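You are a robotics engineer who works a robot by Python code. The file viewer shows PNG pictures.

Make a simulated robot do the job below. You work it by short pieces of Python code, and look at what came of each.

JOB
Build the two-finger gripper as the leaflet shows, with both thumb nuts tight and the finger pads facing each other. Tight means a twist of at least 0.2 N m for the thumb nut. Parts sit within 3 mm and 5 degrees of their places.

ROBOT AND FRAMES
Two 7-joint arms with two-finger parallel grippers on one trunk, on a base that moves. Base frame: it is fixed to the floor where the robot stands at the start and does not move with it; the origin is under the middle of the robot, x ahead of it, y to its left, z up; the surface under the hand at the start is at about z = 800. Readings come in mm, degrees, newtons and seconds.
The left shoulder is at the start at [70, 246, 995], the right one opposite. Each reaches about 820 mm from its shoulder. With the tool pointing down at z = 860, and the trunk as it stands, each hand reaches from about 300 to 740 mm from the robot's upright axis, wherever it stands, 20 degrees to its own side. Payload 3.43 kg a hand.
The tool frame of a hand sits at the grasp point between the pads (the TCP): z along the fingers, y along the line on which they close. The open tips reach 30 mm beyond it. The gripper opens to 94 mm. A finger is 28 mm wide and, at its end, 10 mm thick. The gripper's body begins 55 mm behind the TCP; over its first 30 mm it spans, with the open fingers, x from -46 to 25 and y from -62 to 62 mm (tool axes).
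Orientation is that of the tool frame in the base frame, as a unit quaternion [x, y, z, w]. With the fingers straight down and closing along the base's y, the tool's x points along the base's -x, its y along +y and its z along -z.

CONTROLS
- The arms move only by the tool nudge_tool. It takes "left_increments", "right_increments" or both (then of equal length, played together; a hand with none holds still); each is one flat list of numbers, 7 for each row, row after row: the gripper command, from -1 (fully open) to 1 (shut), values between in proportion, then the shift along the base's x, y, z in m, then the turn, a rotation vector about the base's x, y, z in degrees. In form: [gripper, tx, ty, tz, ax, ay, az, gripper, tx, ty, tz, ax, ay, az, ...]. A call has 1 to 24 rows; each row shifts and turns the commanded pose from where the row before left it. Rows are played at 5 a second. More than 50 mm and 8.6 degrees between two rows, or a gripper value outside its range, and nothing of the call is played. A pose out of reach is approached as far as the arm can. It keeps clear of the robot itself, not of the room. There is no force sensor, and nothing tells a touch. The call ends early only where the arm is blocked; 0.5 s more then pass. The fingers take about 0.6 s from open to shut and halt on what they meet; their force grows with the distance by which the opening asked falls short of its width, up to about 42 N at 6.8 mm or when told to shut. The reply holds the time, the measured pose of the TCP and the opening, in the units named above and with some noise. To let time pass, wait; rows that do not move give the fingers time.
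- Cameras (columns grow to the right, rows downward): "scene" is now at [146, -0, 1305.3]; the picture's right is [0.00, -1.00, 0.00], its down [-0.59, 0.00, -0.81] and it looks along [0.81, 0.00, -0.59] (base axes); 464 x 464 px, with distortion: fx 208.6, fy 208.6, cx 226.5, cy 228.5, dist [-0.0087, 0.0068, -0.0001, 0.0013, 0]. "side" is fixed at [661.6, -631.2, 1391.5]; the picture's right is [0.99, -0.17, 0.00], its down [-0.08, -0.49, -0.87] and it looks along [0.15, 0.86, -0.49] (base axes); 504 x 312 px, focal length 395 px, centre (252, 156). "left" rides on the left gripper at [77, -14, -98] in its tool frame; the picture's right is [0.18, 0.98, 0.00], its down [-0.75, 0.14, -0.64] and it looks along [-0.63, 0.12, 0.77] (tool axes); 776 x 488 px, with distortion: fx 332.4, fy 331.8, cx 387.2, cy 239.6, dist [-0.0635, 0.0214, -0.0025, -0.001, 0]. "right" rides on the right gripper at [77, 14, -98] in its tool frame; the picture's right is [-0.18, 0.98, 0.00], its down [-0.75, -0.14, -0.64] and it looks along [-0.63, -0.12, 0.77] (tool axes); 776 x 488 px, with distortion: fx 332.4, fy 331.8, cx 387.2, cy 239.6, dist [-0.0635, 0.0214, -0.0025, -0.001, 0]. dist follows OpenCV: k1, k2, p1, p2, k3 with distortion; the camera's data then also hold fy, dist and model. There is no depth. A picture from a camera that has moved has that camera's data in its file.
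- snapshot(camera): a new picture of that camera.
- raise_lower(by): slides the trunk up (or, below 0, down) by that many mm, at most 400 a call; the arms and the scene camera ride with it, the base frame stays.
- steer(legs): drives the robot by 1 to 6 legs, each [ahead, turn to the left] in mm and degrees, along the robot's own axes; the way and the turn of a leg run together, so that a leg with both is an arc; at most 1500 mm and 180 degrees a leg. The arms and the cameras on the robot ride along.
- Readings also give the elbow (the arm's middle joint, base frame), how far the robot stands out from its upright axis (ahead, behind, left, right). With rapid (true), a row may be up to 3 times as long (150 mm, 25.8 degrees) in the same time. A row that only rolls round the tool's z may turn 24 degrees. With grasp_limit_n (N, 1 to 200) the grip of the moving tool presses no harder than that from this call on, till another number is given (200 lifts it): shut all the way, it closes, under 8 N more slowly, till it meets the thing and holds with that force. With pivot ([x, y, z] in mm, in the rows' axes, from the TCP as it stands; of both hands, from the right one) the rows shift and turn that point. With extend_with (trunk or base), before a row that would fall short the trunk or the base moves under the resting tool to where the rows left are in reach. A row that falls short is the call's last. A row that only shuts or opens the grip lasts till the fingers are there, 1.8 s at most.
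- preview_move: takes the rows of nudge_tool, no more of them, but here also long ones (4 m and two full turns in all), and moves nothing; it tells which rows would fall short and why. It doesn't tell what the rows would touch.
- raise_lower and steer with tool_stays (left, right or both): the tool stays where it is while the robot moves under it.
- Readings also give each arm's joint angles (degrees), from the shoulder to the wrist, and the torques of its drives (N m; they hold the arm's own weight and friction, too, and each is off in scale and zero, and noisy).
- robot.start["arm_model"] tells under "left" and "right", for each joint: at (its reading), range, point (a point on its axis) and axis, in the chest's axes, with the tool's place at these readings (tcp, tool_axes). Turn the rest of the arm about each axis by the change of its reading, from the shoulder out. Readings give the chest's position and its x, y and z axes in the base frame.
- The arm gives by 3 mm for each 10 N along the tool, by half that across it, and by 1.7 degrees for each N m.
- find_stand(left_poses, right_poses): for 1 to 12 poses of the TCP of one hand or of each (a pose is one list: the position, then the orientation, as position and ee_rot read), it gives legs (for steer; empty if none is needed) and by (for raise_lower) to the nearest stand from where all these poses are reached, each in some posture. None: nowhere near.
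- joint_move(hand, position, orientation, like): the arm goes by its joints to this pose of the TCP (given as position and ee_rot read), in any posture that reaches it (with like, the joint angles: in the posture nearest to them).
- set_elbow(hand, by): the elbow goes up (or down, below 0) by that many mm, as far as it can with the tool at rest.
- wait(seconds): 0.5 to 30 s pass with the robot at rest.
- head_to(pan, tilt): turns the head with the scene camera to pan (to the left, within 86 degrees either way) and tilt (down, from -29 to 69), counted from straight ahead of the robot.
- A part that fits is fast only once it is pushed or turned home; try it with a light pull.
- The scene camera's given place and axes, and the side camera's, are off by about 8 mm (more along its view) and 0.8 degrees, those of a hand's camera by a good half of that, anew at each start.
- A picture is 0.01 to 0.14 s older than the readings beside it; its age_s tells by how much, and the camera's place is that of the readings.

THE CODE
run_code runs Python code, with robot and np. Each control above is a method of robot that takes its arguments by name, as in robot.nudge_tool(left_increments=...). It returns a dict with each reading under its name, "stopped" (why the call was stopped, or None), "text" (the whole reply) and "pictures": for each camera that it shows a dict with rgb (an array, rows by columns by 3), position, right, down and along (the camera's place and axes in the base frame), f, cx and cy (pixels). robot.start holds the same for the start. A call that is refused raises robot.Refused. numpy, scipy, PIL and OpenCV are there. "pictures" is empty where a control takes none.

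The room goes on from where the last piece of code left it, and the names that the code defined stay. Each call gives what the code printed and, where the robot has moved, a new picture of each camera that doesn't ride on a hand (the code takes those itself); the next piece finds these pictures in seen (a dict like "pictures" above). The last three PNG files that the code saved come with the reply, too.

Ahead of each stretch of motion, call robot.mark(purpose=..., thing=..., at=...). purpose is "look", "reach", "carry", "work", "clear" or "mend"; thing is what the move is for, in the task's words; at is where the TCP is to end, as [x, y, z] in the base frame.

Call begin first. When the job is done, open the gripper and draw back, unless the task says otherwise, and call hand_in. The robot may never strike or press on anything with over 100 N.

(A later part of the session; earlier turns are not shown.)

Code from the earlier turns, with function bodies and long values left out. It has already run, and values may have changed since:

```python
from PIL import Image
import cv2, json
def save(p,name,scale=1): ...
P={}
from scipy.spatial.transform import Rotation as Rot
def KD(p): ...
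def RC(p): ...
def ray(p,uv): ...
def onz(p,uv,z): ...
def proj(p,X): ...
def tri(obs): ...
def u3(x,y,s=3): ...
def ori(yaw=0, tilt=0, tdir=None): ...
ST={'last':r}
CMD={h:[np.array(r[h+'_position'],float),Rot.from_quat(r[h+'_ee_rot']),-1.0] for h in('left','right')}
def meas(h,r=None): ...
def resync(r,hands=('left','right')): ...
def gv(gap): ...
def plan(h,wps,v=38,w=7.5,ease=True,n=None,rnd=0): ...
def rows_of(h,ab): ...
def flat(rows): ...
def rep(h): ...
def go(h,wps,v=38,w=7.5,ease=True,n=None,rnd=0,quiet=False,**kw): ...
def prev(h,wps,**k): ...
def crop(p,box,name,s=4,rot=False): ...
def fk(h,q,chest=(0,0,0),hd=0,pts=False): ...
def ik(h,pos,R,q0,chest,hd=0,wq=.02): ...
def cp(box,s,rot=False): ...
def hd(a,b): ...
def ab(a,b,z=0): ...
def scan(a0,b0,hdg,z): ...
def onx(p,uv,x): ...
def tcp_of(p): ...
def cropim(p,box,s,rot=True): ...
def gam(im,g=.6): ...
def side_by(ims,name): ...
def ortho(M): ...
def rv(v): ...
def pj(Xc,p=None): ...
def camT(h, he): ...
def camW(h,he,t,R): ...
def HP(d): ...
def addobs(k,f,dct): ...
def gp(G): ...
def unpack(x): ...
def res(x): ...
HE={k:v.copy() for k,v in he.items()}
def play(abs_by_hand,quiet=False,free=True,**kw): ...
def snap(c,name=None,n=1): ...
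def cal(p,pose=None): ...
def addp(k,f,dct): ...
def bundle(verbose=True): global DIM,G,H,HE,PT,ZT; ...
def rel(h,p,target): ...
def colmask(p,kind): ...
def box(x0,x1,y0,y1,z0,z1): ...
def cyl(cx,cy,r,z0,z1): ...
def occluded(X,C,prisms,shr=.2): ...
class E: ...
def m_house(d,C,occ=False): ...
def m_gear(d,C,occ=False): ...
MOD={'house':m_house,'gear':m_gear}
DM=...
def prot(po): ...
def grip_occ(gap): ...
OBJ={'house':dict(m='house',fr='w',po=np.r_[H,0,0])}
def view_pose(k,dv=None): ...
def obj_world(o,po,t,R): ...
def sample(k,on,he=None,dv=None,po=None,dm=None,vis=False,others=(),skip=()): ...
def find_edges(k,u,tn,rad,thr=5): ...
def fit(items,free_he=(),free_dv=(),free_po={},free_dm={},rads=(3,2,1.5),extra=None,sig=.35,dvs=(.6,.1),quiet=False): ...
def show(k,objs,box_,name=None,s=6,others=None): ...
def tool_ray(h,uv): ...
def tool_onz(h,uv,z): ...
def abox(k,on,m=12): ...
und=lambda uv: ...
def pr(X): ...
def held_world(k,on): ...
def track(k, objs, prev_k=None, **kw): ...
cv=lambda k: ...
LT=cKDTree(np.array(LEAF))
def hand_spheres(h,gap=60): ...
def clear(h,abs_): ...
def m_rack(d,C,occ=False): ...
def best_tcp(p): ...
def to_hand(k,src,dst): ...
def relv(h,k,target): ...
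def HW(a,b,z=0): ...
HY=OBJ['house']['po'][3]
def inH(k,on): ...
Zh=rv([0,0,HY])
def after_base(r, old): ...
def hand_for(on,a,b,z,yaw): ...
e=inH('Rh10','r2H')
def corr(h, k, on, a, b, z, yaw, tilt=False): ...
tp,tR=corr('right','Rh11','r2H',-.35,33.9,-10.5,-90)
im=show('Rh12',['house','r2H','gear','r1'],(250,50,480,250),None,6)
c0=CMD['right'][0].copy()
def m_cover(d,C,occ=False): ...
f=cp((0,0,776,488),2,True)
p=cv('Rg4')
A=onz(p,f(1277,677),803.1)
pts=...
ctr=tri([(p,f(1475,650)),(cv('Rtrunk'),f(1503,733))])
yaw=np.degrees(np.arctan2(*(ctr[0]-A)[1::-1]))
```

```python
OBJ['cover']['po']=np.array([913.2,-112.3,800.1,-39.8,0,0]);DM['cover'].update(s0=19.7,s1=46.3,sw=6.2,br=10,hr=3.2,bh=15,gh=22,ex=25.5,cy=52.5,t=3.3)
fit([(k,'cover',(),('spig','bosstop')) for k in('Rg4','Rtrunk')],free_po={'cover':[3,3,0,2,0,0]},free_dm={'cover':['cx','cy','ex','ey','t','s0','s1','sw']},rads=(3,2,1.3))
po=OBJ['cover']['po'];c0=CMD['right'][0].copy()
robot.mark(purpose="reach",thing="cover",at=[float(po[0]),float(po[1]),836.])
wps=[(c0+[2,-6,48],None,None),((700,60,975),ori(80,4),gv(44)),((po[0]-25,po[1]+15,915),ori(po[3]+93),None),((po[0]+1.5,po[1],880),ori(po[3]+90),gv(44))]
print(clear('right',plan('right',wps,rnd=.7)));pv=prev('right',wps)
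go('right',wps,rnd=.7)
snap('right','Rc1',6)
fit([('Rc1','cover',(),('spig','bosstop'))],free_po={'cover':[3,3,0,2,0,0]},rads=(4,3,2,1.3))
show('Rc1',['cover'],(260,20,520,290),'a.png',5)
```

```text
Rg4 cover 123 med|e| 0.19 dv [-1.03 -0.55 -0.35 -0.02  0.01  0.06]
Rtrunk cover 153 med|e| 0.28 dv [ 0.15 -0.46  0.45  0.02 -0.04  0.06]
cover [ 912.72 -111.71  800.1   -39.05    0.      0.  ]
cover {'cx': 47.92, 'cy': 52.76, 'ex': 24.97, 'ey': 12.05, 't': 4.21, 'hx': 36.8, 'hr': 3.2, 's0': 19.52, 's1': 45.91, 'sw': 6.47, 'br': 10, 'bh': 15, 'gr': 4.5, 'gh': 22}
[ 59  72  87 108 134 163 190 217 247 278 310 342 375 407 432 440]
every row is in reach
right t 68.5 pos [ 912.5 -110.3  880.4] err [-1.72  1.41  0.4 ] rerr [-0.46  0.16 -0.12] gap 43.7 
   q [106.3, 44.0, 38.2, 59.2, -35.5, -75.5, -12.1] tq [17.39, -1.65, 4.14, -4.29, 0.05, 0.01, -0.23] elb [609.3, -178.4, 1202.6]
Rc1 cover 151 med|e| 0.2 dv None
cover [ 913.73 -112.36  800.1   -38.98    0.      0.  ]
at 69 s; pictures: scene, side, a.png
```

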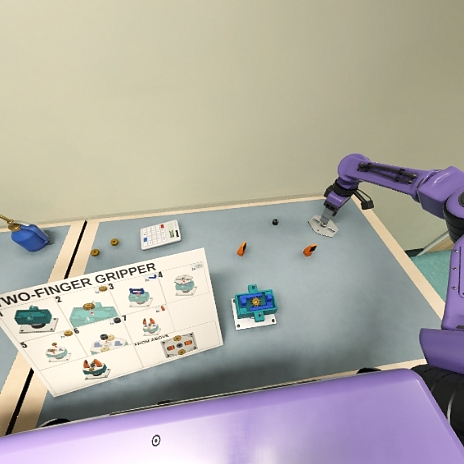

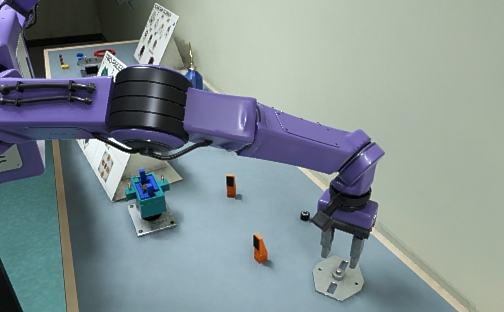

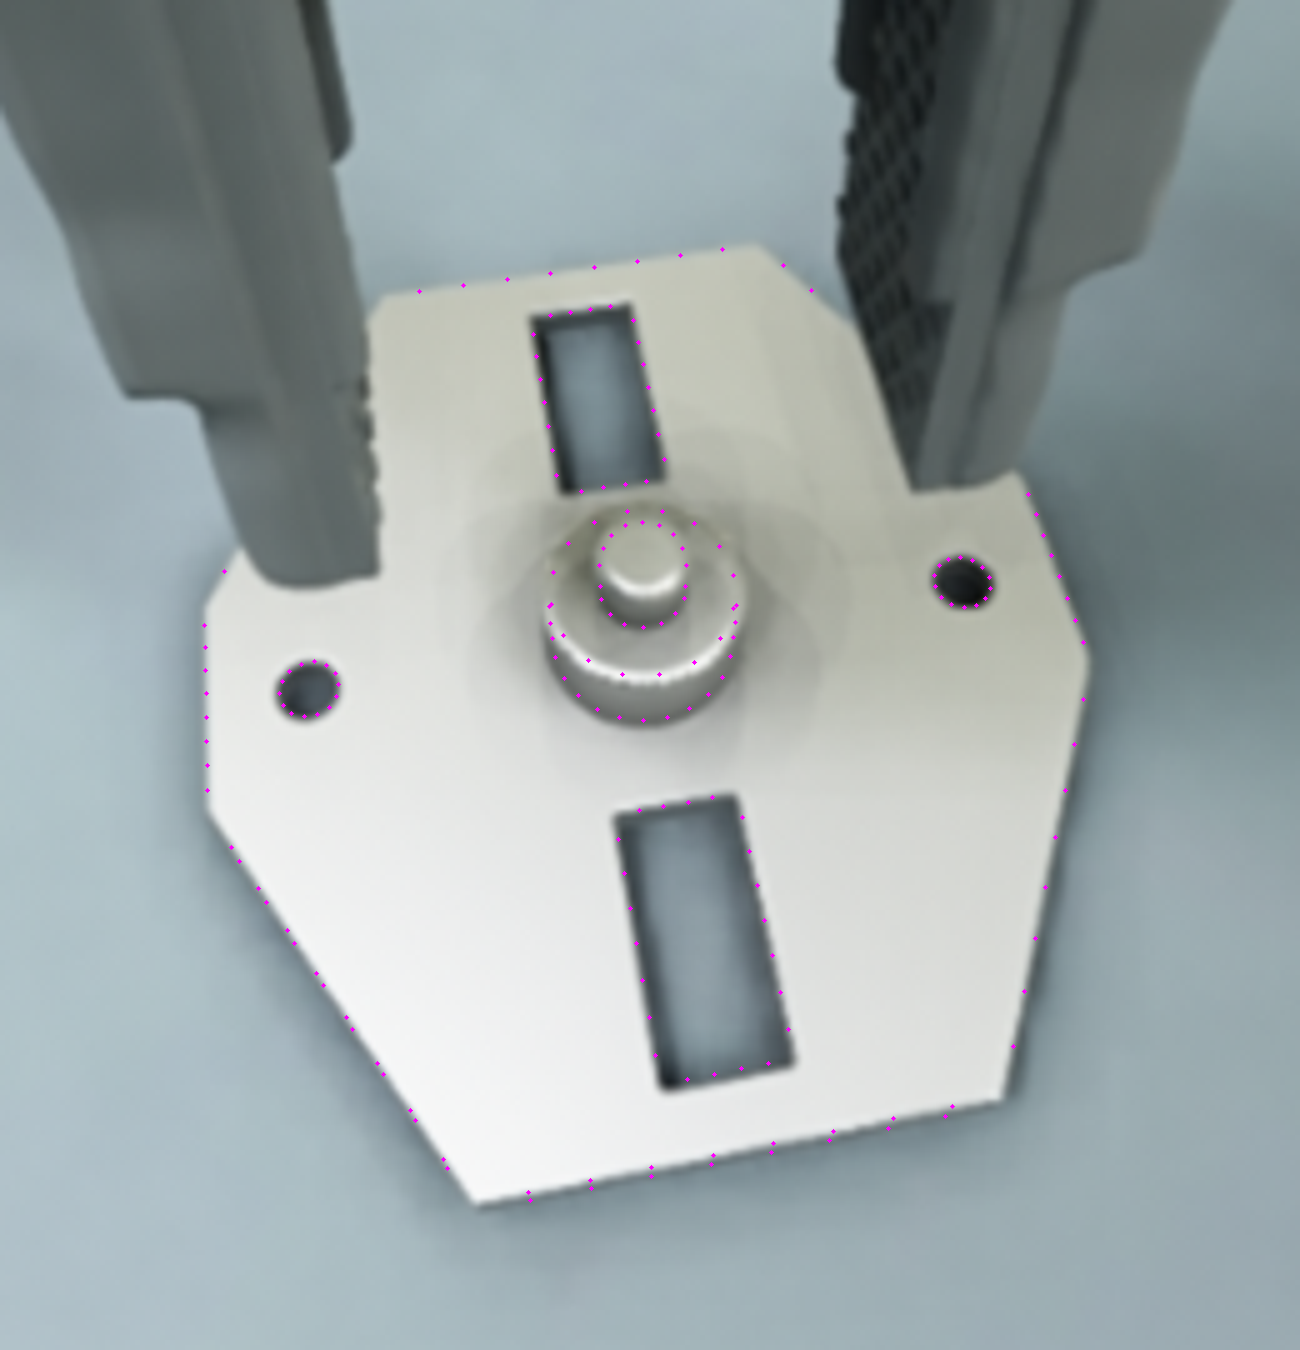

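```python
DM['cover']['hx']=DM['house']['sx']
fit([(k,'cover',(),('bosstop',)+(('bot',) if k=='Rc1' else ())) for k in('Rg4','Rtrunk','Rc1')],free_dv=['Rc1','Rg4'],free_po={'cover':[3,3,0,2,0,0]},free_dm={'cover':['cx','cy','ex','ey','t','s0','s1','sw','hr','br','bh','gr','gh']},rads=(2,1.3),dvs=(.7,.15))
po=OBJ['cover']['po'];tg=relv('right','Rc1',(po[0],po[1],836.3));print(tg)
Rt=Rot.from_rotvec(np.radians([.3,-.1,.1]))*ori(po[3]+90)
go('right',[(tg,Rt,None)],v=12)
snap('right','Rc2',5);fit([('Rc2','cover',(),('bosstop','bot'))],free_dv=['Rc2'],dvs=(1.5,.2),rads=(4,2,1.3));print(to_hand('Rc2','cover','coverH'))
ims=[show('Rc2',['cover'],(220,0,560,300),None,2)]
e=((OBJ['coverH']['po'][:2])**2).sum()**.5
if e<2.5:
    go('right',[(None,None,1)],n=1)
    snap('right','Rc3',5);fit([('Rc3','coverH',(),('bosstop','bot'))],free_po={'coverH':[2,2,.3,2,.4,.4]},rads=(4,2,1.3))
    ims.append(show('Rc3',['coverH'],(220,0,560,300),None,3))
side_by(ims,'a.png')
```

```text
Rg4 cover 141 med|e| 0.14 dv [-0.06  0.07 -0.16 -0.02  0.   -0.05]
Rtrunk cover 165 med|e| 0.17 dv [ 0.15 -0.46  0.45  0.02 -0.04  0.06]
Rc1 cover 158 med|e| 0.1 dv [-0.63  0.7   0.56  0.18  0.02 -0.09]
cover [ 913.   -111.45  800.1   -39.12    0.      0.  ]
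cover {'cx': 47.88, 'cy': 52.88, 'ex': 24.83, 'ey': 12.02, 't': 4.71, 'hx': 36.83, 'hr': 3.32, 's0': 19.31, 's1': 46.53, 'sw': 6.52, 'br': 10.81, 'bh': 15.99, 'gr': 5.01, 'gh': 22.26}
[ 915.16 -112.71  835.79]
right t 69.9 pos [ 913.5 -113.7  835.4] err [-1.66 -0.99 -0.39] rerr [-0.66  0.06 -0.16] gap 43.7 
   q [99.5, 41.9, 38.5, 54.8, -35.1, -70.5, -15.9] tq [17.22, -1.4, 3.26, -4.74, 0.01, 0.05, -0.22] elb [621.9, -165.5, 1178.1]
Rc2 cover 118 med|e| 0.13 dv [-0.84  0.22  0.44  0.03  0.08 -0.12]
[  1.18   0.68 -35.65 -89.84   0.23   0.15]
right t 70.6 pos [ 913.7 -113.4  835.3] err [-1.46 -0.69 -0.49] rerr [-0.3   0.1  -0.16] gap 21.0 
   q [99.4, 41.9, 38.7, 54.6, -34.9, -70.4, -16.2] tq [17.21, -0.52, 3.72, -4.82, 0.21, 0.04, -0.25] elb [621.9, -165.5, 1178.1]
Rc3 coverH 135 med|e| 0.12 dv None
coverH [  0.67   0.14 -35.47 -89.88   0.04   0.04]
at 71 s; pictures: scene, side, a.png
```

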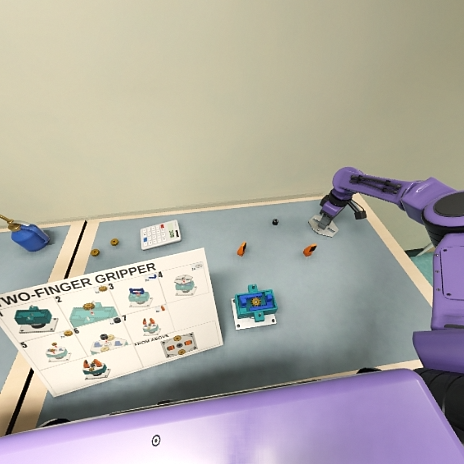

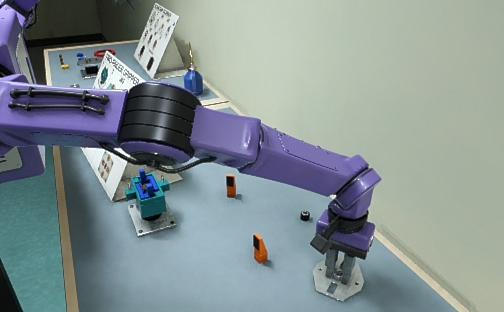

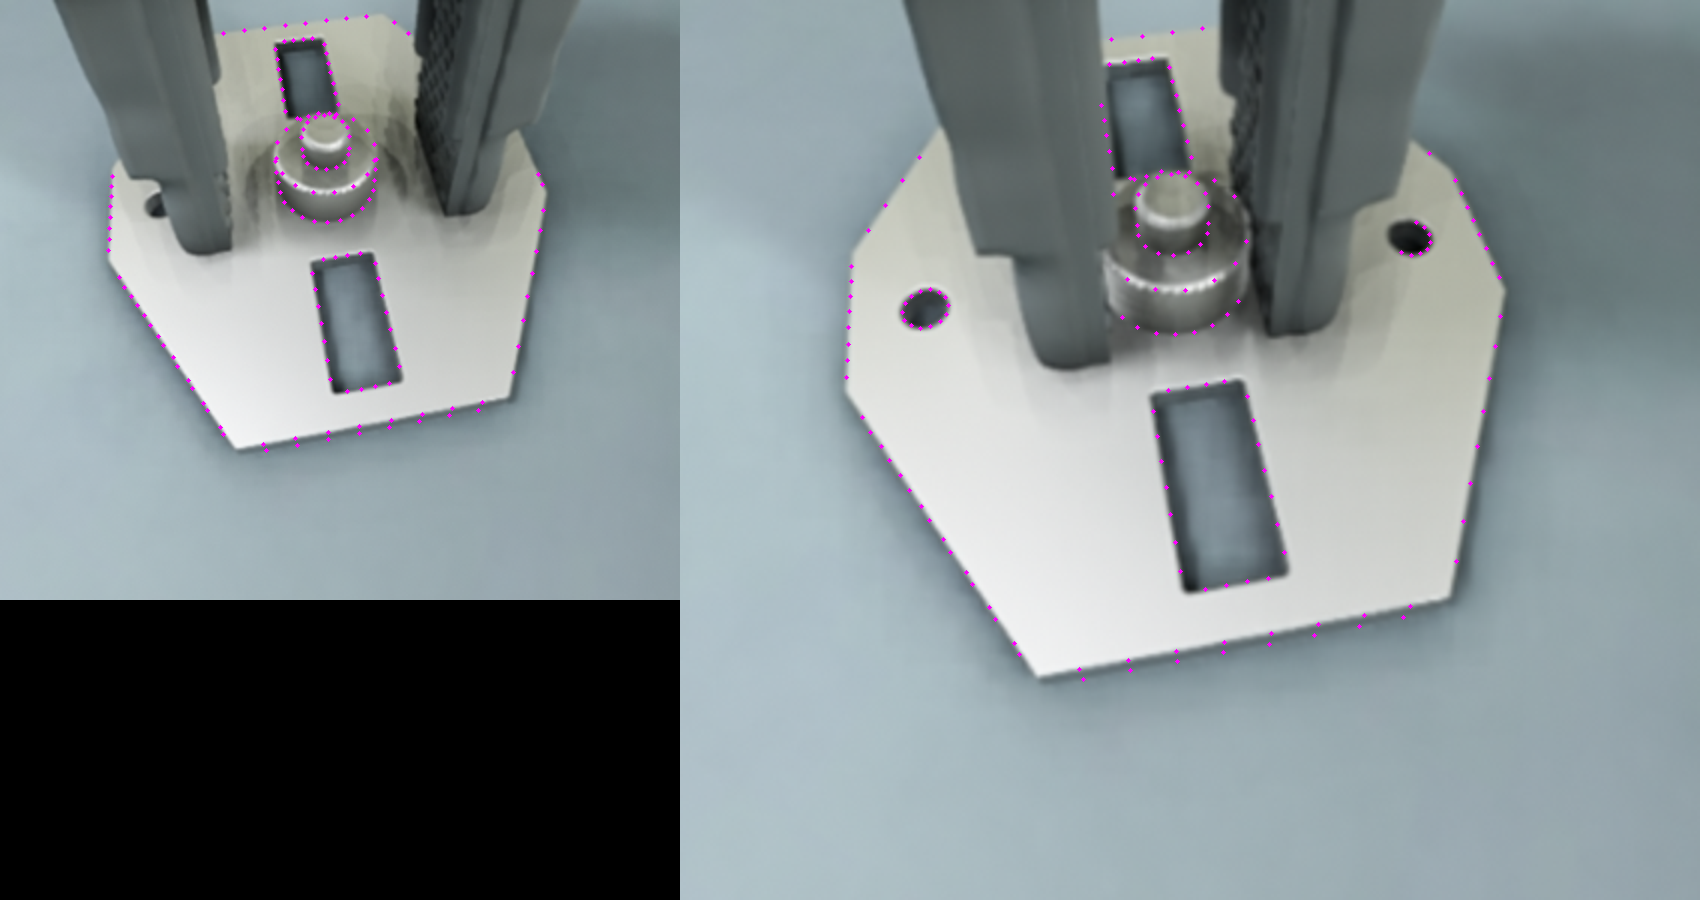

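```python
OBJ['r2']['po']=np.r_[HW(-.43,33.9,-9.3),HY-90,0,0]
track('Rh13',('gear','r1','r2'),quiet=True)
fit([('Rh13','r2',('gear','house'),('bot','vert','ptop','teeth')),('Rh13','r1',('gear','house'),('bot','vert','ptop','teeth'))],free_po={'r1':[1,1,0,1,0,0],'r2':[1,1,0,1,0,0]},rads=(3,1.5,1.3));print(inH('Rh13','r1'),inH('Rh13','r2'))
tp,tR=hand_for('coverH',0,0,29.5,0);tp=tp+[2,0,0]
robot.mark(purpose="carry",thing="cover",at=[float(x) for x in hand_for('coverH',0,0,0,0)[0]])
c0=CMD['right'][0].copy()
wps=[(c0+[-3,2,60],None,None),((800,-35,965),ori(70),None),(tp+[50,-30,30],ori(102),None),(tp+[0,0,20],tR,None),(tp,None,None)]
print(clear('right',plan('right',wps,rnd=.7,v=32)));pv=prev('right',wps,v=32)
if 'every row' in pv['text']:
    go('right',wps,rnd=.7,v=32)
    snap('right','Rh14',6);fit([('Rh14','coverH',(),('bosstop','bot'))],free_po={'coverH':[2,2,.3,2,.6,.6]},rads=(4,2,1.3))
    track('Rh14',('coverH','r1','r2'),rads=(5,3,2,1.5))
    print('cover in housing',inH('Rh14','coverH'),view_pose('Rh14')[0]-CMD['right'][0])
    show('Rh14',['house','coverH','r1'],(220,0,560,300),'a.png',4)
```

```text
Rh13 r2 49 med|e| 0.32 dv [-0.61 -0.02  0.48  0.19  0.03 -0.13]
Rh13 r1 56 med|e| 0.54 dv [-0.61 -0.02  0.48  0.19  0.03 -0.13]
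r1 [555.1  109.16 879.   106.43   0.     0.  ]
r2 [534.99 173.23 878.89 -73.73   0.     0.  ]
[  0.64 -33.66  -9.19  90.32   0.     0.  ] [ -0.91  33.48  -9.3  -89.83   0.     0.  ]
[437 437 423 395 368 341 315 289 262 237 210 181 153 126 103  85  72  68]
every row is in reach
right t 74.7 pos [546.3 141.8 952.3] err [-1.14  1.08 -0.86] rerr [ 0.02  0.05 -0.04] gap 21.0 
   q [132.4, 34.0, 48.7, 138.9, -57.2, -66.1, 15.4] tq [10.41, 0.39, 4.03, -2.69, 0.03, 0.08, -0.16] elb [581.7, -141.4, 1321.0]
Rh14 coverH 133 med|e| 0.26 dv None
coverH [  0.76   0.06 -35.69 -90.     0.17   0.12]
Rh14 house 58 med|e| 0.29 dv [-0.83 -0.11  0.12  0.02  0.13 -0.24]
cover in housing [ 0.21  0.56 29.16 -0.41  0.21  0.16] [-1.95  0.45 -0.13]
at 75 s; pictures: scene, side, a.png
```

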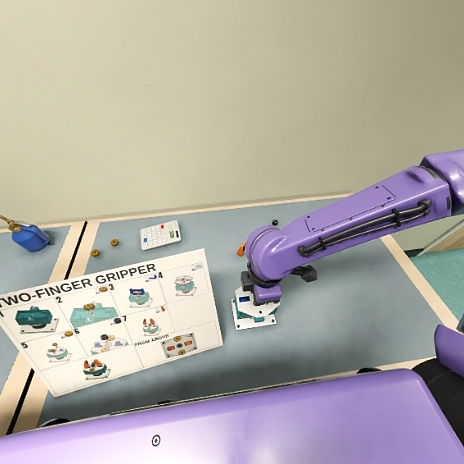

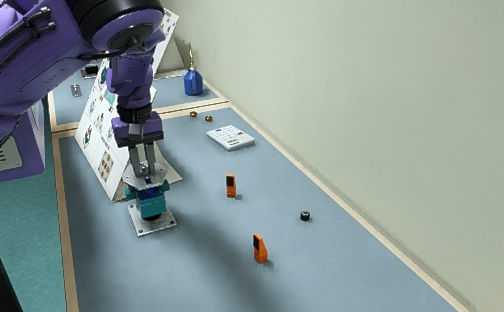

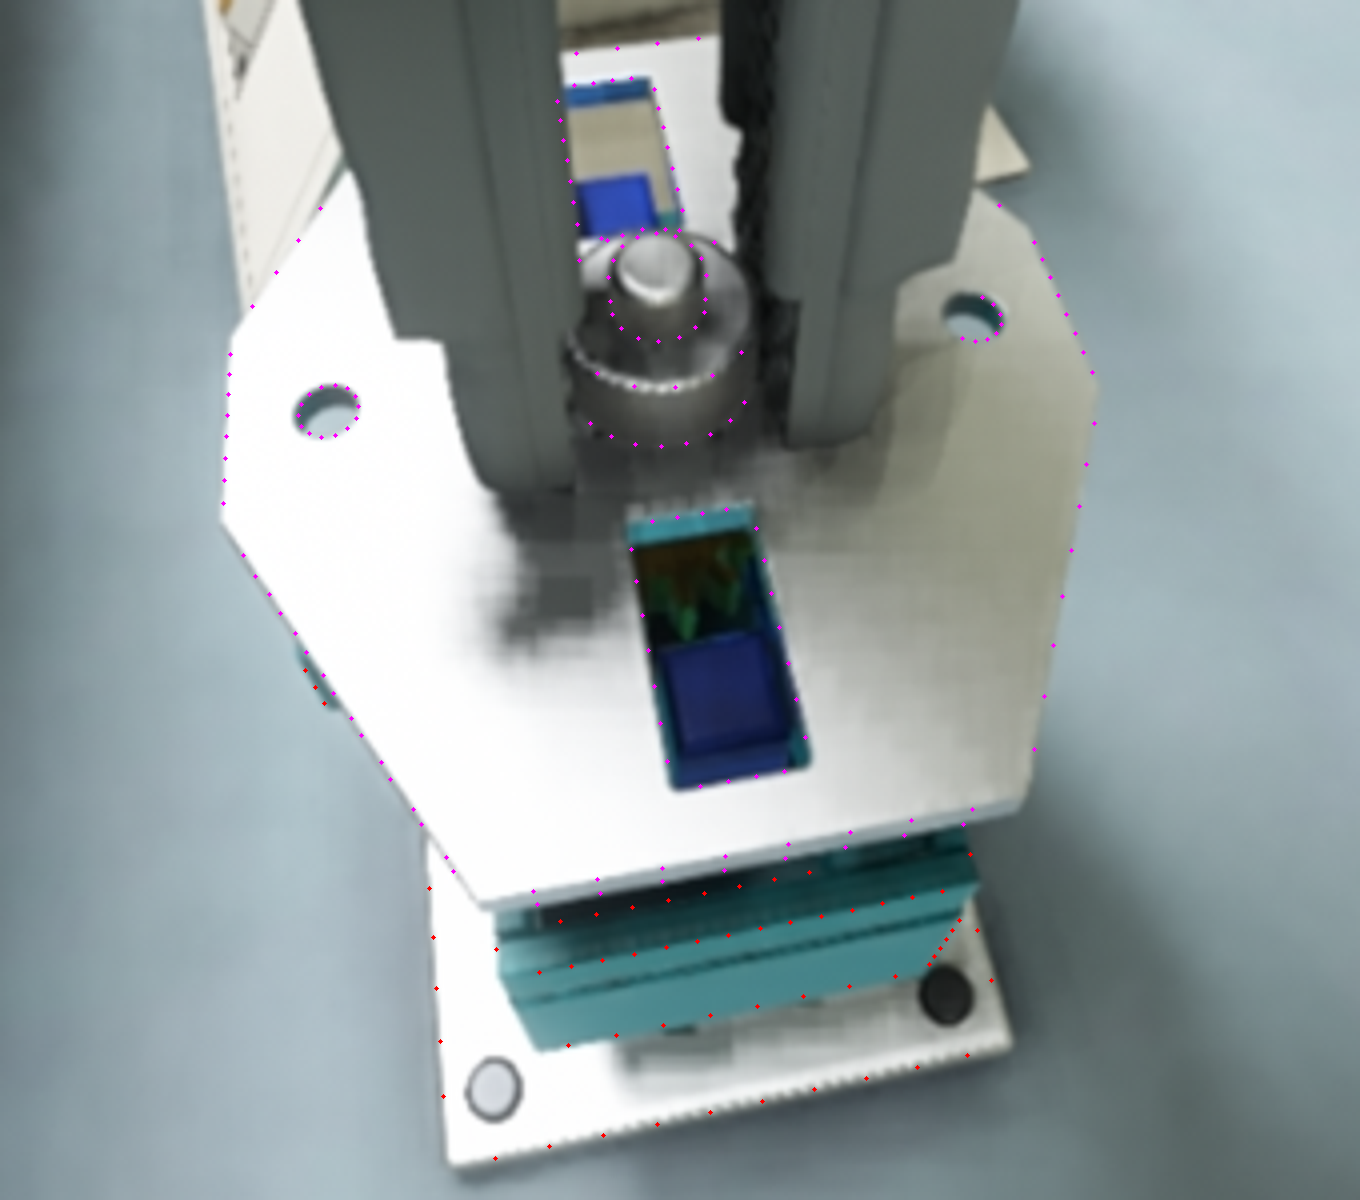

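```python
tp,tR=corr('right','Rh14','coverH',0,0,19.6,0.2);c0=CMD['right'][0].copy()
go('right',[(np.r_[tp[:2],c0[2]-4],tR,None),(tp,None,None)],v=2.8)
snap('right','Rh15',6);fit([('Rh15','coverH',(),('bosstop','bot'))],free_po={'coverH':[2,2,.3,2,.6,.6]},rads=(3,2,1.3))
track('Rh15',('coverH','r1','r2'),rads=(4,2,1.5))
print('cover in housing',inH('Rh15','coverH'),view_pose('Rh15')[0]-CMD['right'][0])
show('Rh15',['house','coverH'],(220,0,560,300),'a.png',4)
side_by([cropim(P['Rh15'],(455,175,500,220),14),cropim(P['Rh15'],(295,198,340,243),14)],'b.png')
```

```text
right t 75.9 pos [546.  140.8 943.7] err [-1.39  0.67  0.1 ] rerr [-0.04 -0.04 -0.33] gap 21.0 
   q [131.2, 33.5, 47.7, 138.9, -59.6, -64.9, 15.5] tq [10.49, -0.16, 3.96, -2.7, 0.02, 0.06, -0.17] elb [584.5, -137.0, 1320.9]
Rh15 coverH 134 med|e| 0.26 dv None
coverH [  0.82   0.07 -35.71 -89.91   0.23   0.17]
Rh15 house 45 med|e| 0.16 dv [-0.83 -0.17 -0.41 -0.03  0.21 -0.1 ]
cover in housing [-0.28 -0.4  19.13  0.22  0.19  0.3 ] [-2.04  0.   -0.57]
at 76 s; pictures: scene, side, a.png, b.png
```

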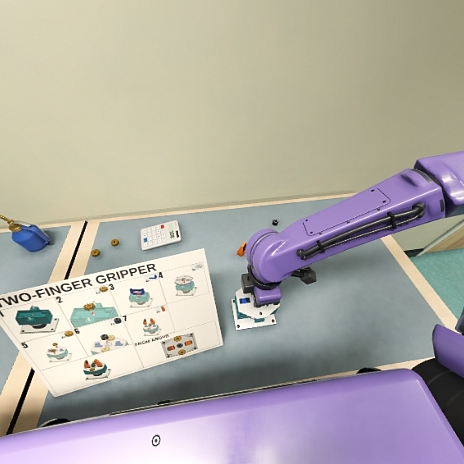

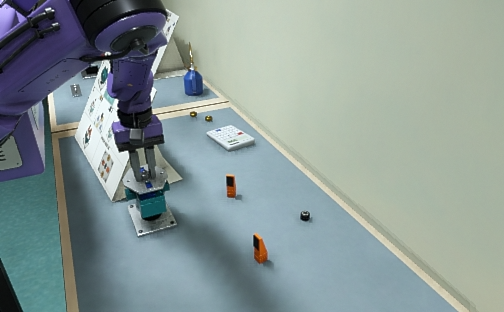

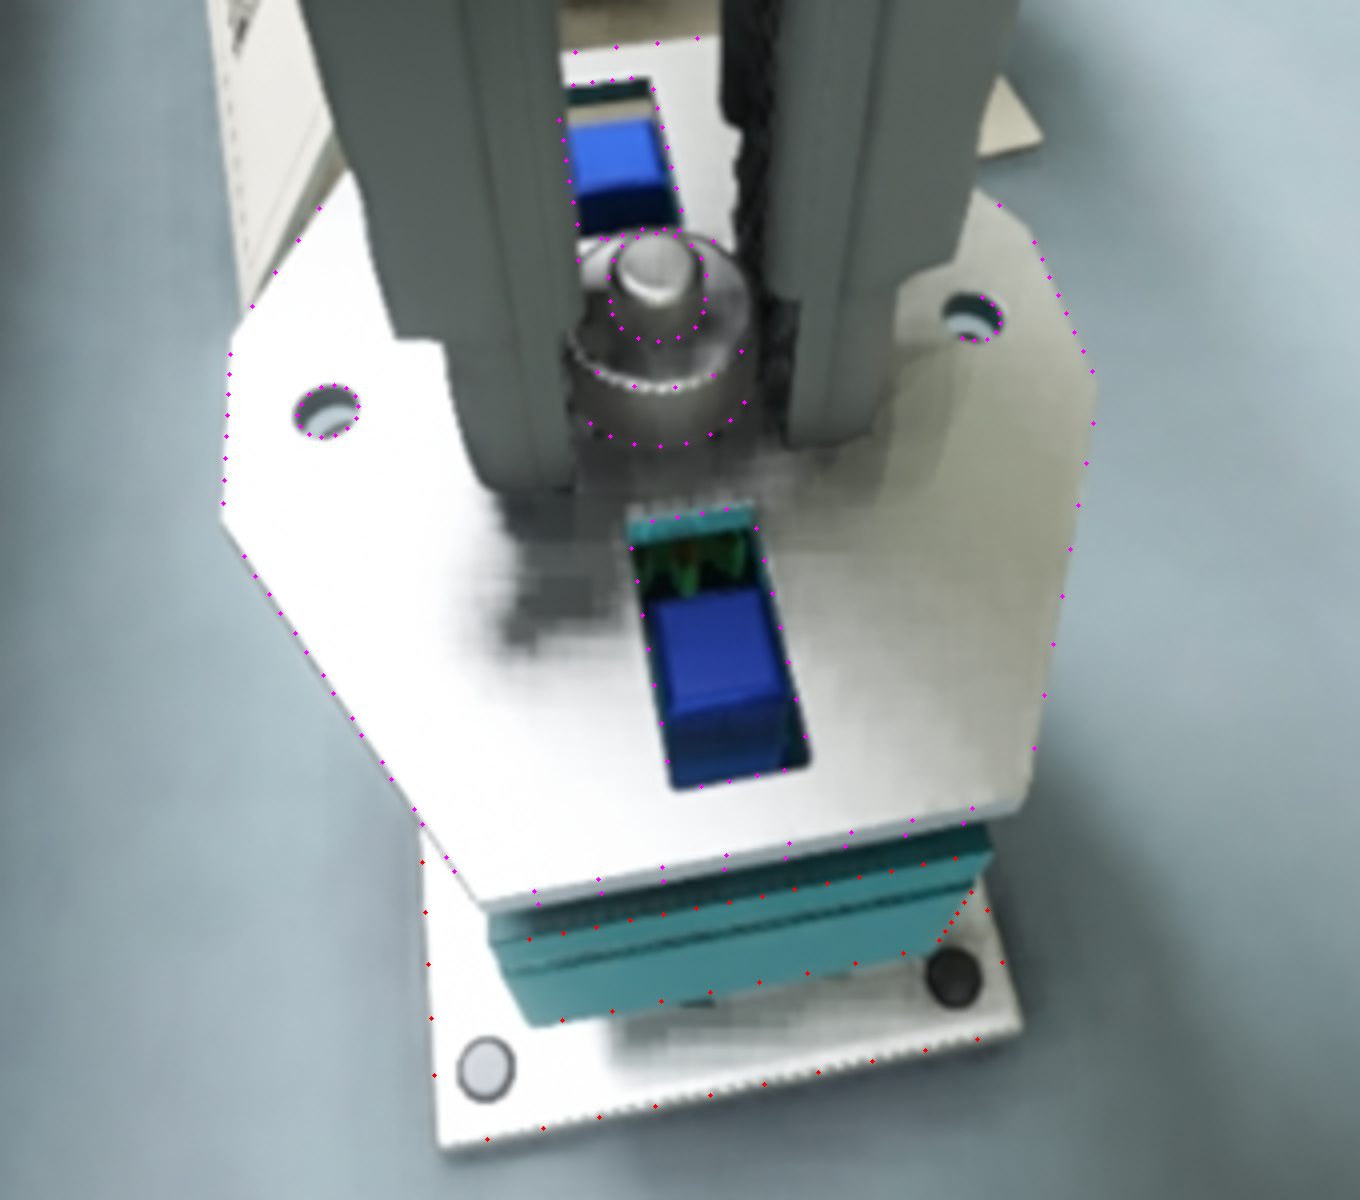

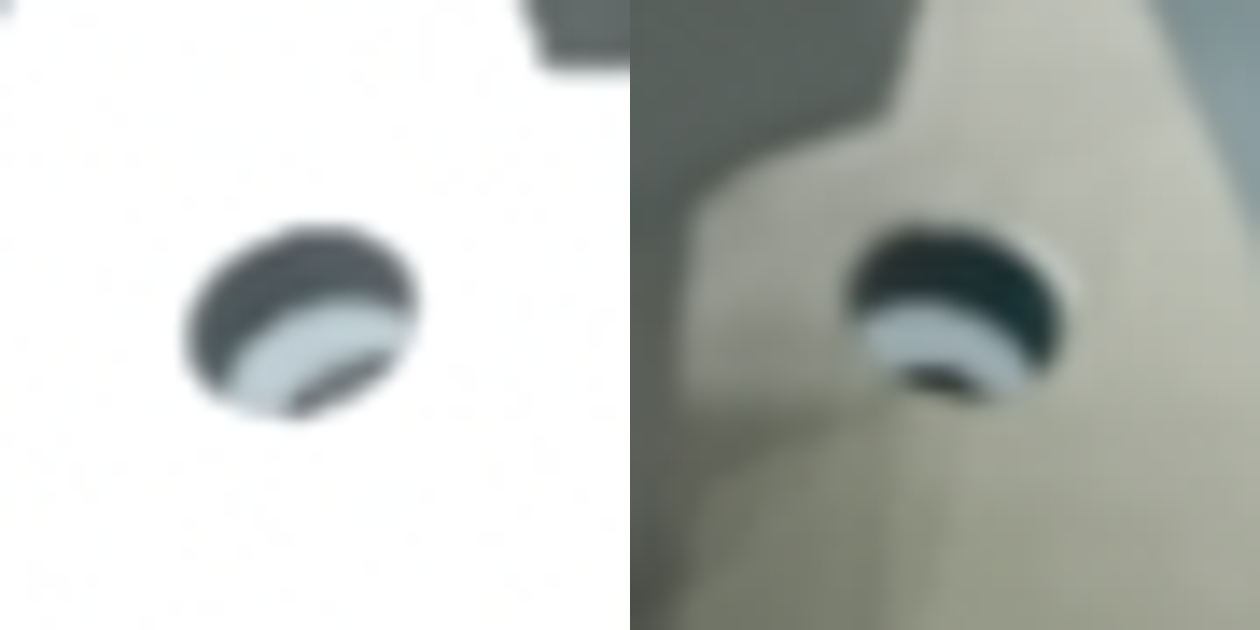

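```python
def drawc(k,box_,s,circs):
    im=np.array(cropim(P[k],box_,s,False));t,R=view_pose(k);h=P[k]['cam'];Rc,C=camW(h,HE[h],t,R)
    for c,Rr,r_,col in circs:
        a=np.linspace(0,2*np.pi,40);X=c+np.c_[r_*np.cos(a),r_*np.sin(a),0*a]@Rr.T
        for q in (pj((X-C)@Rc.T)-box_[:2]+.5)*s-.5: cv2.circle(im,(int(round(q[0])),int(round(q[1]))),1,col,-1)
    return Image.fromarray(im).rotate(180)
k='Rh15';Ro,to=held_world(k,'coverH');I=np.eye(3);dc=DM['cover']
cs=[]
for s_ in(1,-1):
    cs+=[(to+Ro@[s_*dc['hx'],0,dc['t']],Ro,3.32,(255,0,255)),(to+Ro@[s_*dc['hx'],0,0],Ro,3.32,(255,0,0)),(HW(s_*36.83,0,18.43),I,2.25,(0,255,0)),(HW(s_*36.83,0,17.6),I,2.9,(0,0,255))]
cs2=[(HW(s_*36.83,0,18.43),I,2.25,(0,255,0)) for s_ in(1,-1)]+[(HW(s_*36.83,0,17.6),I,2.9,(0,0,255)) for s_ in(1,-1)]
side_by([drawc(k,(462,182,492,212),20,cs),drawc(k,(302,205,332,235),20,cs)],'a.png')
side_by([drawc('Rh10',(455,95,495,135),15,cs2),drawc('Rh10',(265,130,305,170),15,cs2)],'b.png')
```

```text
at 76 s; pictures: a.png, b.png
```

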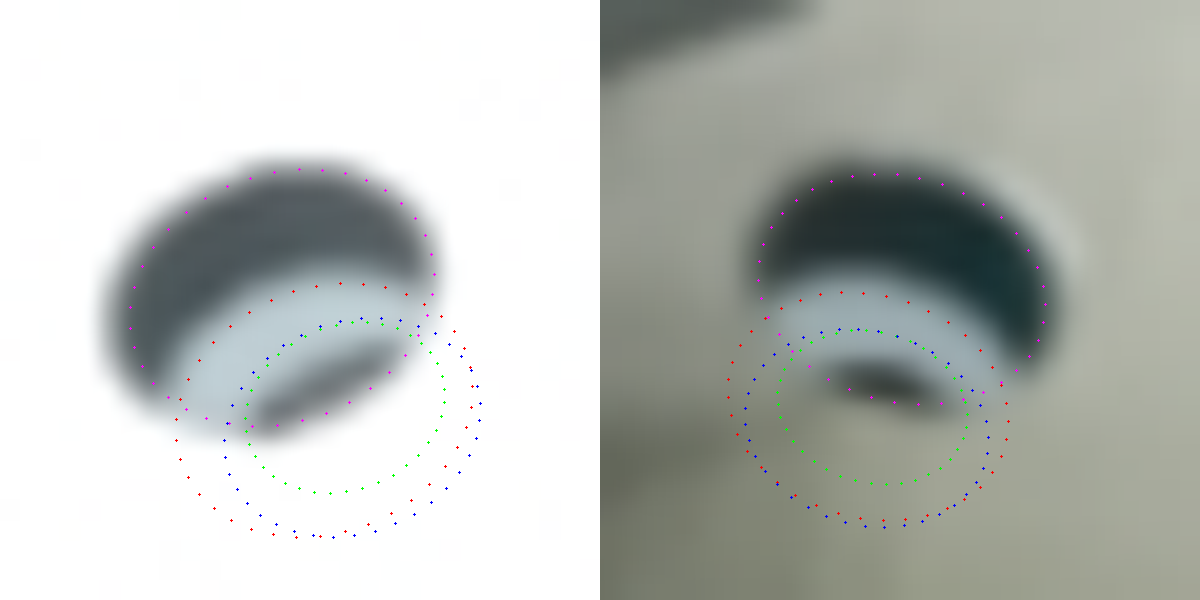

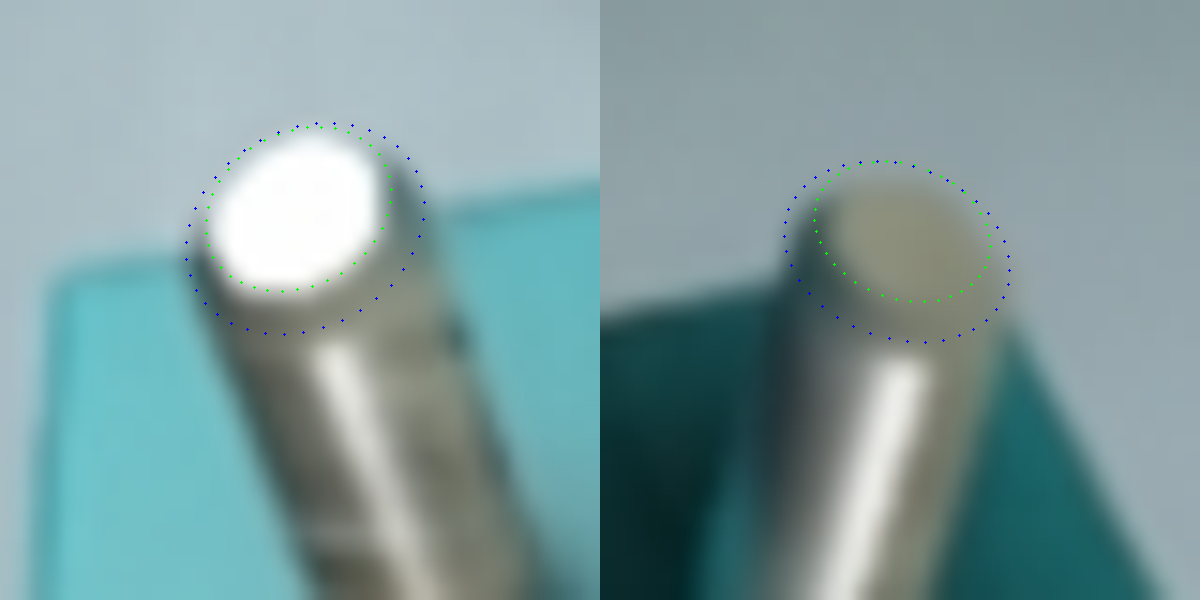

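```python
c0=CMD['right'][0].copy()
go('right',[(c0+Zh@[.2,0,-6],None,None)],v=2.5)
snap('right','Rh16',4);track('Rh16',('coverH','r1','r2'),rads=(4,2,1.5));e=inH('Rh16','coverH');print('cover in housing',e)
if e[2]<14.5:
    go('right',[(c0+Zh@[.2,0,-20.6],None,None)],v=4)
    snap('right','Rh17',6);P['Rh17']['loaded']=1;fit([('Rh17','coverH',(),('bosstop','bot'))],free_po={'coverH':[2,2,.3,2,.6,.6]},rads=(3,2,1.3))
    track('Rh17',('coverH','r1','r2'),rads=(4,2,1.5))
    print('cover in housing',inH('Rh17','coverH'),view_pose('Rh17')[0]-CMD['right'][0])
    show('Rh17',['house','coverH'],(220,0,560,300),'a.png',4)
else: show('Rh16',['house','coverH'],(220,0,560,300),'a.png',4)
```

```text
right t 77.1 pos [546.  141.1 937.3] err [-1.59  0.91 -0.3 ] rerr [-0.04 -0.04 -0.33] gap 21.0 
   q [130.4, 32.9, 47.2, 138.7, -61.0, -64.0, 15.9] tq [10.56, -0.12, 4.14, -2.77, 0.0, 0.07, -0.18] elb [589.2, -131.6, 1317.8]
Rh16 house 45 med|e| 0.13 dv [-0.5   0.06 -0.35 -0.01  0.19 -0.09]
cover in housing [ 0.1  -0.04 13.19  0.19  0.24  0.28]
right t 78.4 pos [546.7 141.8 924.5] err [-0.89  1.61  1.5 ] rerr [-0.14  0.03 -0.33] gap 21.0 
   q [128.2, 31.9, 46.3, 138.1, -64.3, -62.7, 17.0] tq [11.03, 0.46, 4.25, -2.14, 0.16, -0.1, -0.2] elb [593.5, -127.9, 1307.8]
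Rh17 coverH 129 med|e| 0.27 dv None
coverH [  0.83   0.05 -35.71 -89.89   0.35   0.25]
Rh17 house 47 med|e| 0.22 dv [-0.12  0.35 -0.35 -0.28  0.01 -0.02]
cover in housing [ 0.52  0.88  0.2   0.32 -0.01  0.33] [-1.93  1.57  1.1 ]
at 78 s; pictures: scene, side, a.png
```

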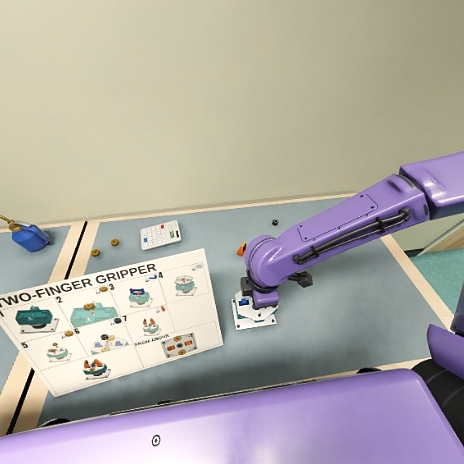

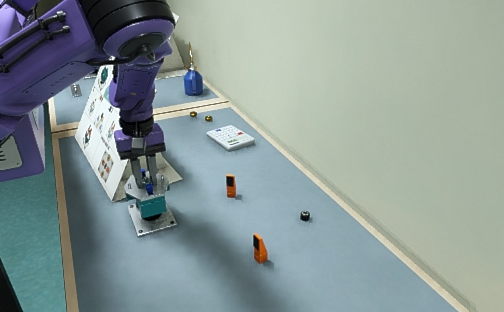

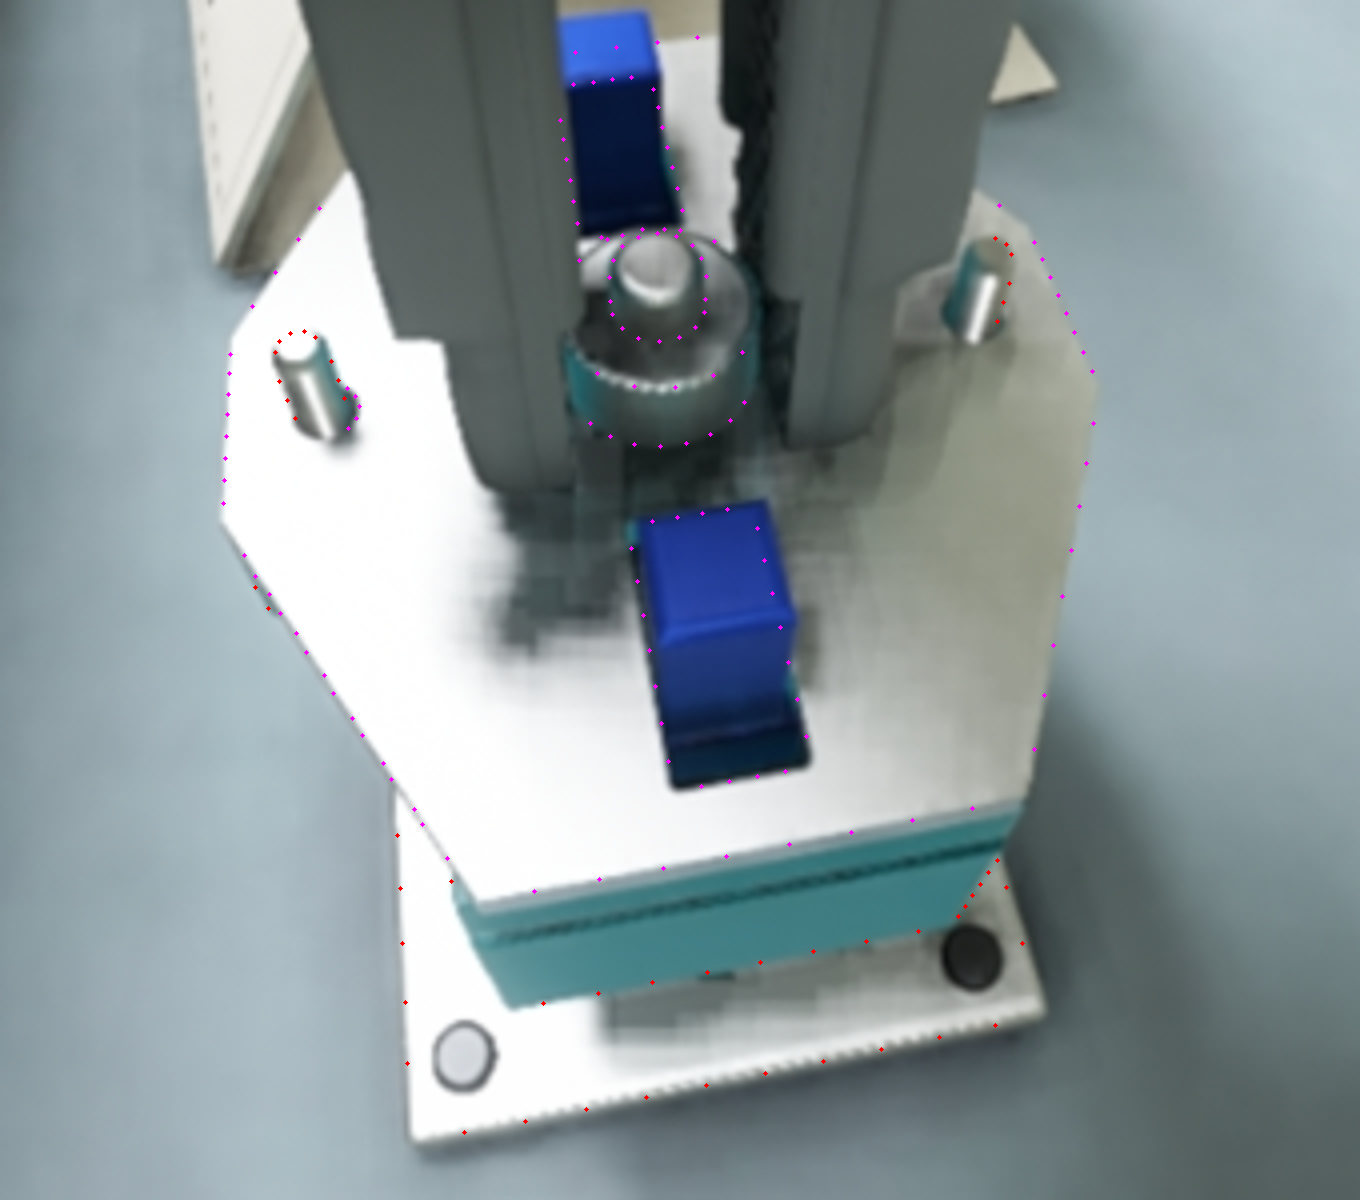

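```python
c0=CMD['right'][0].copy()
robot.mark(purpose="clear",thing="cover",at=[float(x) for x in c0+[0,0,55]])
go('right',[(None,None,gv(31))],n=1)
snap('right','Rh18',4)
f=cp((0,0,776,488),2,True)
N1=onz(cv('R1'),f(885,318),811);N2=onz(cv('R1'),f(930,348),811);print(N1,N2)
LN=tri([(cv('Rtrunk'),f(1318,524)),(cv('Lup'),f(1290,833))]);print(LN)
side_by([cropim(P['R1'],(295,300,350,340),12),cropim(P['Rtrunk'],(100,205,140,245),12)],'a.png')
wps=[((600,690,1190),ori(25,15),gv(70)),((N2[0]-15,N2[1],1020),ori(20,0),gv(50)),((N2[0],N2[1],885),ori(20),gv(46))]
print(clear('left',plan('left',wps,rnd=1)));pv=prev('left',wps);print(pv.keys())
```

```text
right t 79.0 pos [546.1 140.7 922.6] err [-1.49  0.51 -0.4 ] rerr [-0.14  0.03 -0.33] gap 30.6 
   q [128.1, 31.9, 46.3, 138.0, -64.4, -62.7, 16.9] tq [11.04, 0.37, 3.87, -1.95, 0.16, -0.01, -0.24] elb [593.0, -126.3, 1308.1]
[665.39 712.68 811.  ] [718.45 665.81 811.  ]
(array([903.45,  78.28, 813.6 ]), array([0.48, 0.48]))
[152 166 181 178 165 155 151 153 156 154 158 168 175]
every row is in reach
dict_keys(['stopped', 'text', 'every row is in reach', 'pictures'])
at 79 s; pictures: scene, side, a.png
```

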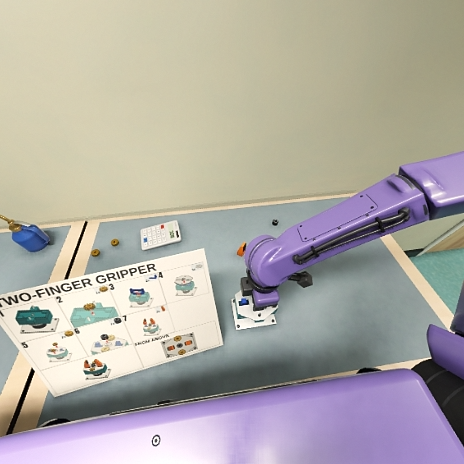

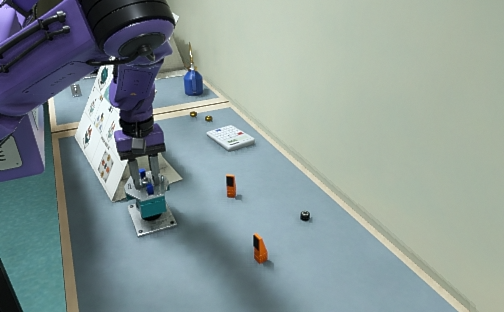

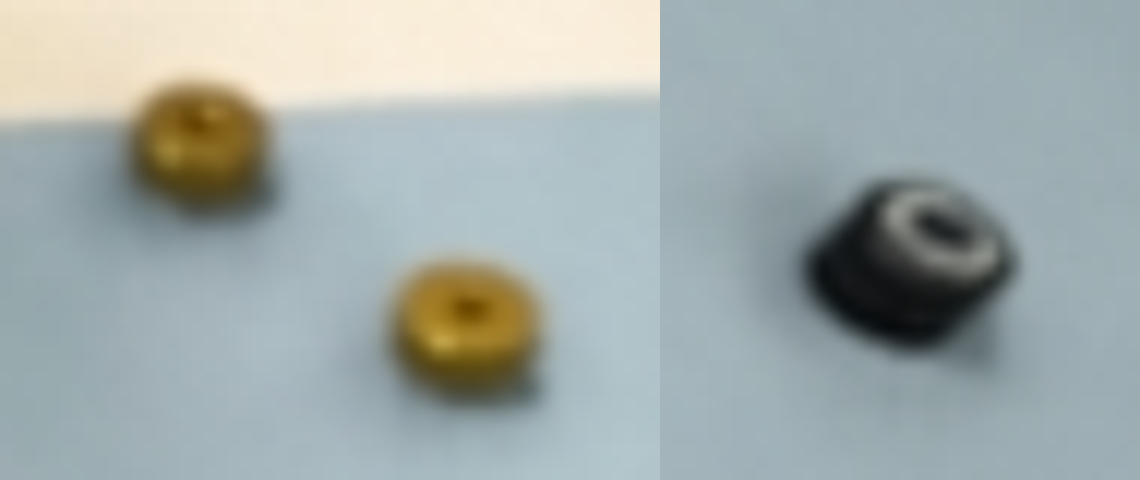

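```python
c0=CMD['right'][0].copy()
wr=[(c0+[0,0,50],None,None),((720,100,975),ori(80),gv(44)),((LN[0]-5,LN[1]-2,900),ori(50),gv(44))]
aR=plan('right',wr,rnd=.7,v=34)
wl=[((600,680,1190),ori(25,15),gv(70)),((N2[0]-20,N2[1]-3,1040),ori(20,0),gv(50)),((N2[0]-2,N2[1]-3,960),ori(20),gv(46))]
aL=plan('left',wl,rnd=1,n=len(aR))
print(len(aR),clear('right',aR),clear('left',aL))
robot.mark(purpose="reach",thing="thumb nut",at=[float(N2[0]),float(N2[1]),836.])
play({'left':aL,'right':aR})
def armclear(h,r=None):
    r=r or ST['last'];ca=np.array(r['chest axes']);_,_,J=fk(h,r[h+'_joint angles'],np.array(r['chest position']),np.degrees(np.arctan2(ca[0,1],ca[0,0])),True)
    return [round(float(LT.query(a+np.linspace(0,1,30)[:,None]*(b-a))[0].min())) for a,b in((J[1],J[3]),(J[3],J[5]))]
print('axis-to-leaflet',armclear('left'))
p=snap('left','Ln1',6);crop(p,(0,0,776,488),'a.png',2,True)
p=snap('right','Rl1',6);crop(p,(320,100,460,260),'b.png',6,True)
```

```text
Traceback (most recent call last):
  File "code59", line 4, in <module>
    aR=plan('right',wr,rnd=.7,v=34)
  File "code4", line 24, in plan
    pts.append((pts[-1][0] if p is None else np.array(p,float), pts[-1][1] if R is None else R, pts[-1][2] if g is None else g))
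                                             ~~~~~~~~^^^^^^^^^
ValueError: setting an array element with a sequence. The requested array has an inhomogeneous shape after 1 dimensions. The detected shape was (3,) + inhomogeneous part.
at 79 s; pictures: none, as the robot has not moved
```

```python
LN=LN[0]
wr=[(c0+[0,0,50],None,None),((720,100,975),ori(80),gv(44)),((LN[0]-5,LN[1]-2,900),ori(50),gv(44))]
aR=plan('right',wr,rnd=.7,v=34)
wl=[((600,680,1190),ori(25,15),gv(70)),((N2[0]-20,N2[1]-3,1040),ori(20,0),gv(50)),((N2[0]-2,N2[1]-3,960),ori(20),gv(46))]
aL=plan('left',wl,rnd=1,n=len(aR))
print(len(aR),clear('right',aR),clear('left',aL))
robot.mark(purpose="reach",thing="thumb nut",at=[float(N2[0]),float(N2[1]),836.])
play({'left':aL,'right':aR})
def armclear(h,r=None):
    r=r or ST['last'];ca=np.array(r['chest axes']);_,_,J=fk(h,r[h+'_joint angles'],np.array(r['chest position']),np.degrees(np.arctan2(ca[0,1],ca[0,0])),True)
    return [round(float(LT.query(a+np.linspace(0,1,30)[:,None]*(b-a))[0].min())) for a,b in((J[1],J[3]),(J[3],J[5]))]
print('axis-to-leaflet',armclear('left'))
p=snap('left','Ln1',6);crop(p,(0,0,776,488),'a.png',2,True)
p=snap('right','Rl1',6);crop(p,(320,100,460,260),'b.png',6,True)
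```

```text
14 [ 65  73  79  92 111 135 152 170 191 214 240 267 296 309] [151 159 172 180 177 169 161 157 156 157 158 157 158 160]
left t 82.6 pos [716.8 662.6 959.7] err [ 0.35 -0.21 -0.3 ] rerr [ 0.21  0.15 -0.08] gap 45.7 
   q [107.1, 42.2, 57.2, 66.6, -42.5, -91.1, 49.6] tq [19.86, -2.13, 7.02, -4.94, -0.11, 0.0, 0.21] elb [386.0, 648.8, 1219.5]
right t 82.6 pos [897.2  76.8 899. ] err [-1.25  0.52 -1.  ] rerr [-0.26  0.01  0.05] gap 43.8 
   q [106.1, 25.9, 42.4, 61.8, -33.9, -75.9, 8.3] tq [19.9, 0.22, 3.99, -4.6, 0.01, 0.08, -0.18] elb [636.9, -90.3, 1218.7]
axis-to-leaflet [157, 145]
at 83 s; pictures: scene, side, a.png, b.png
```

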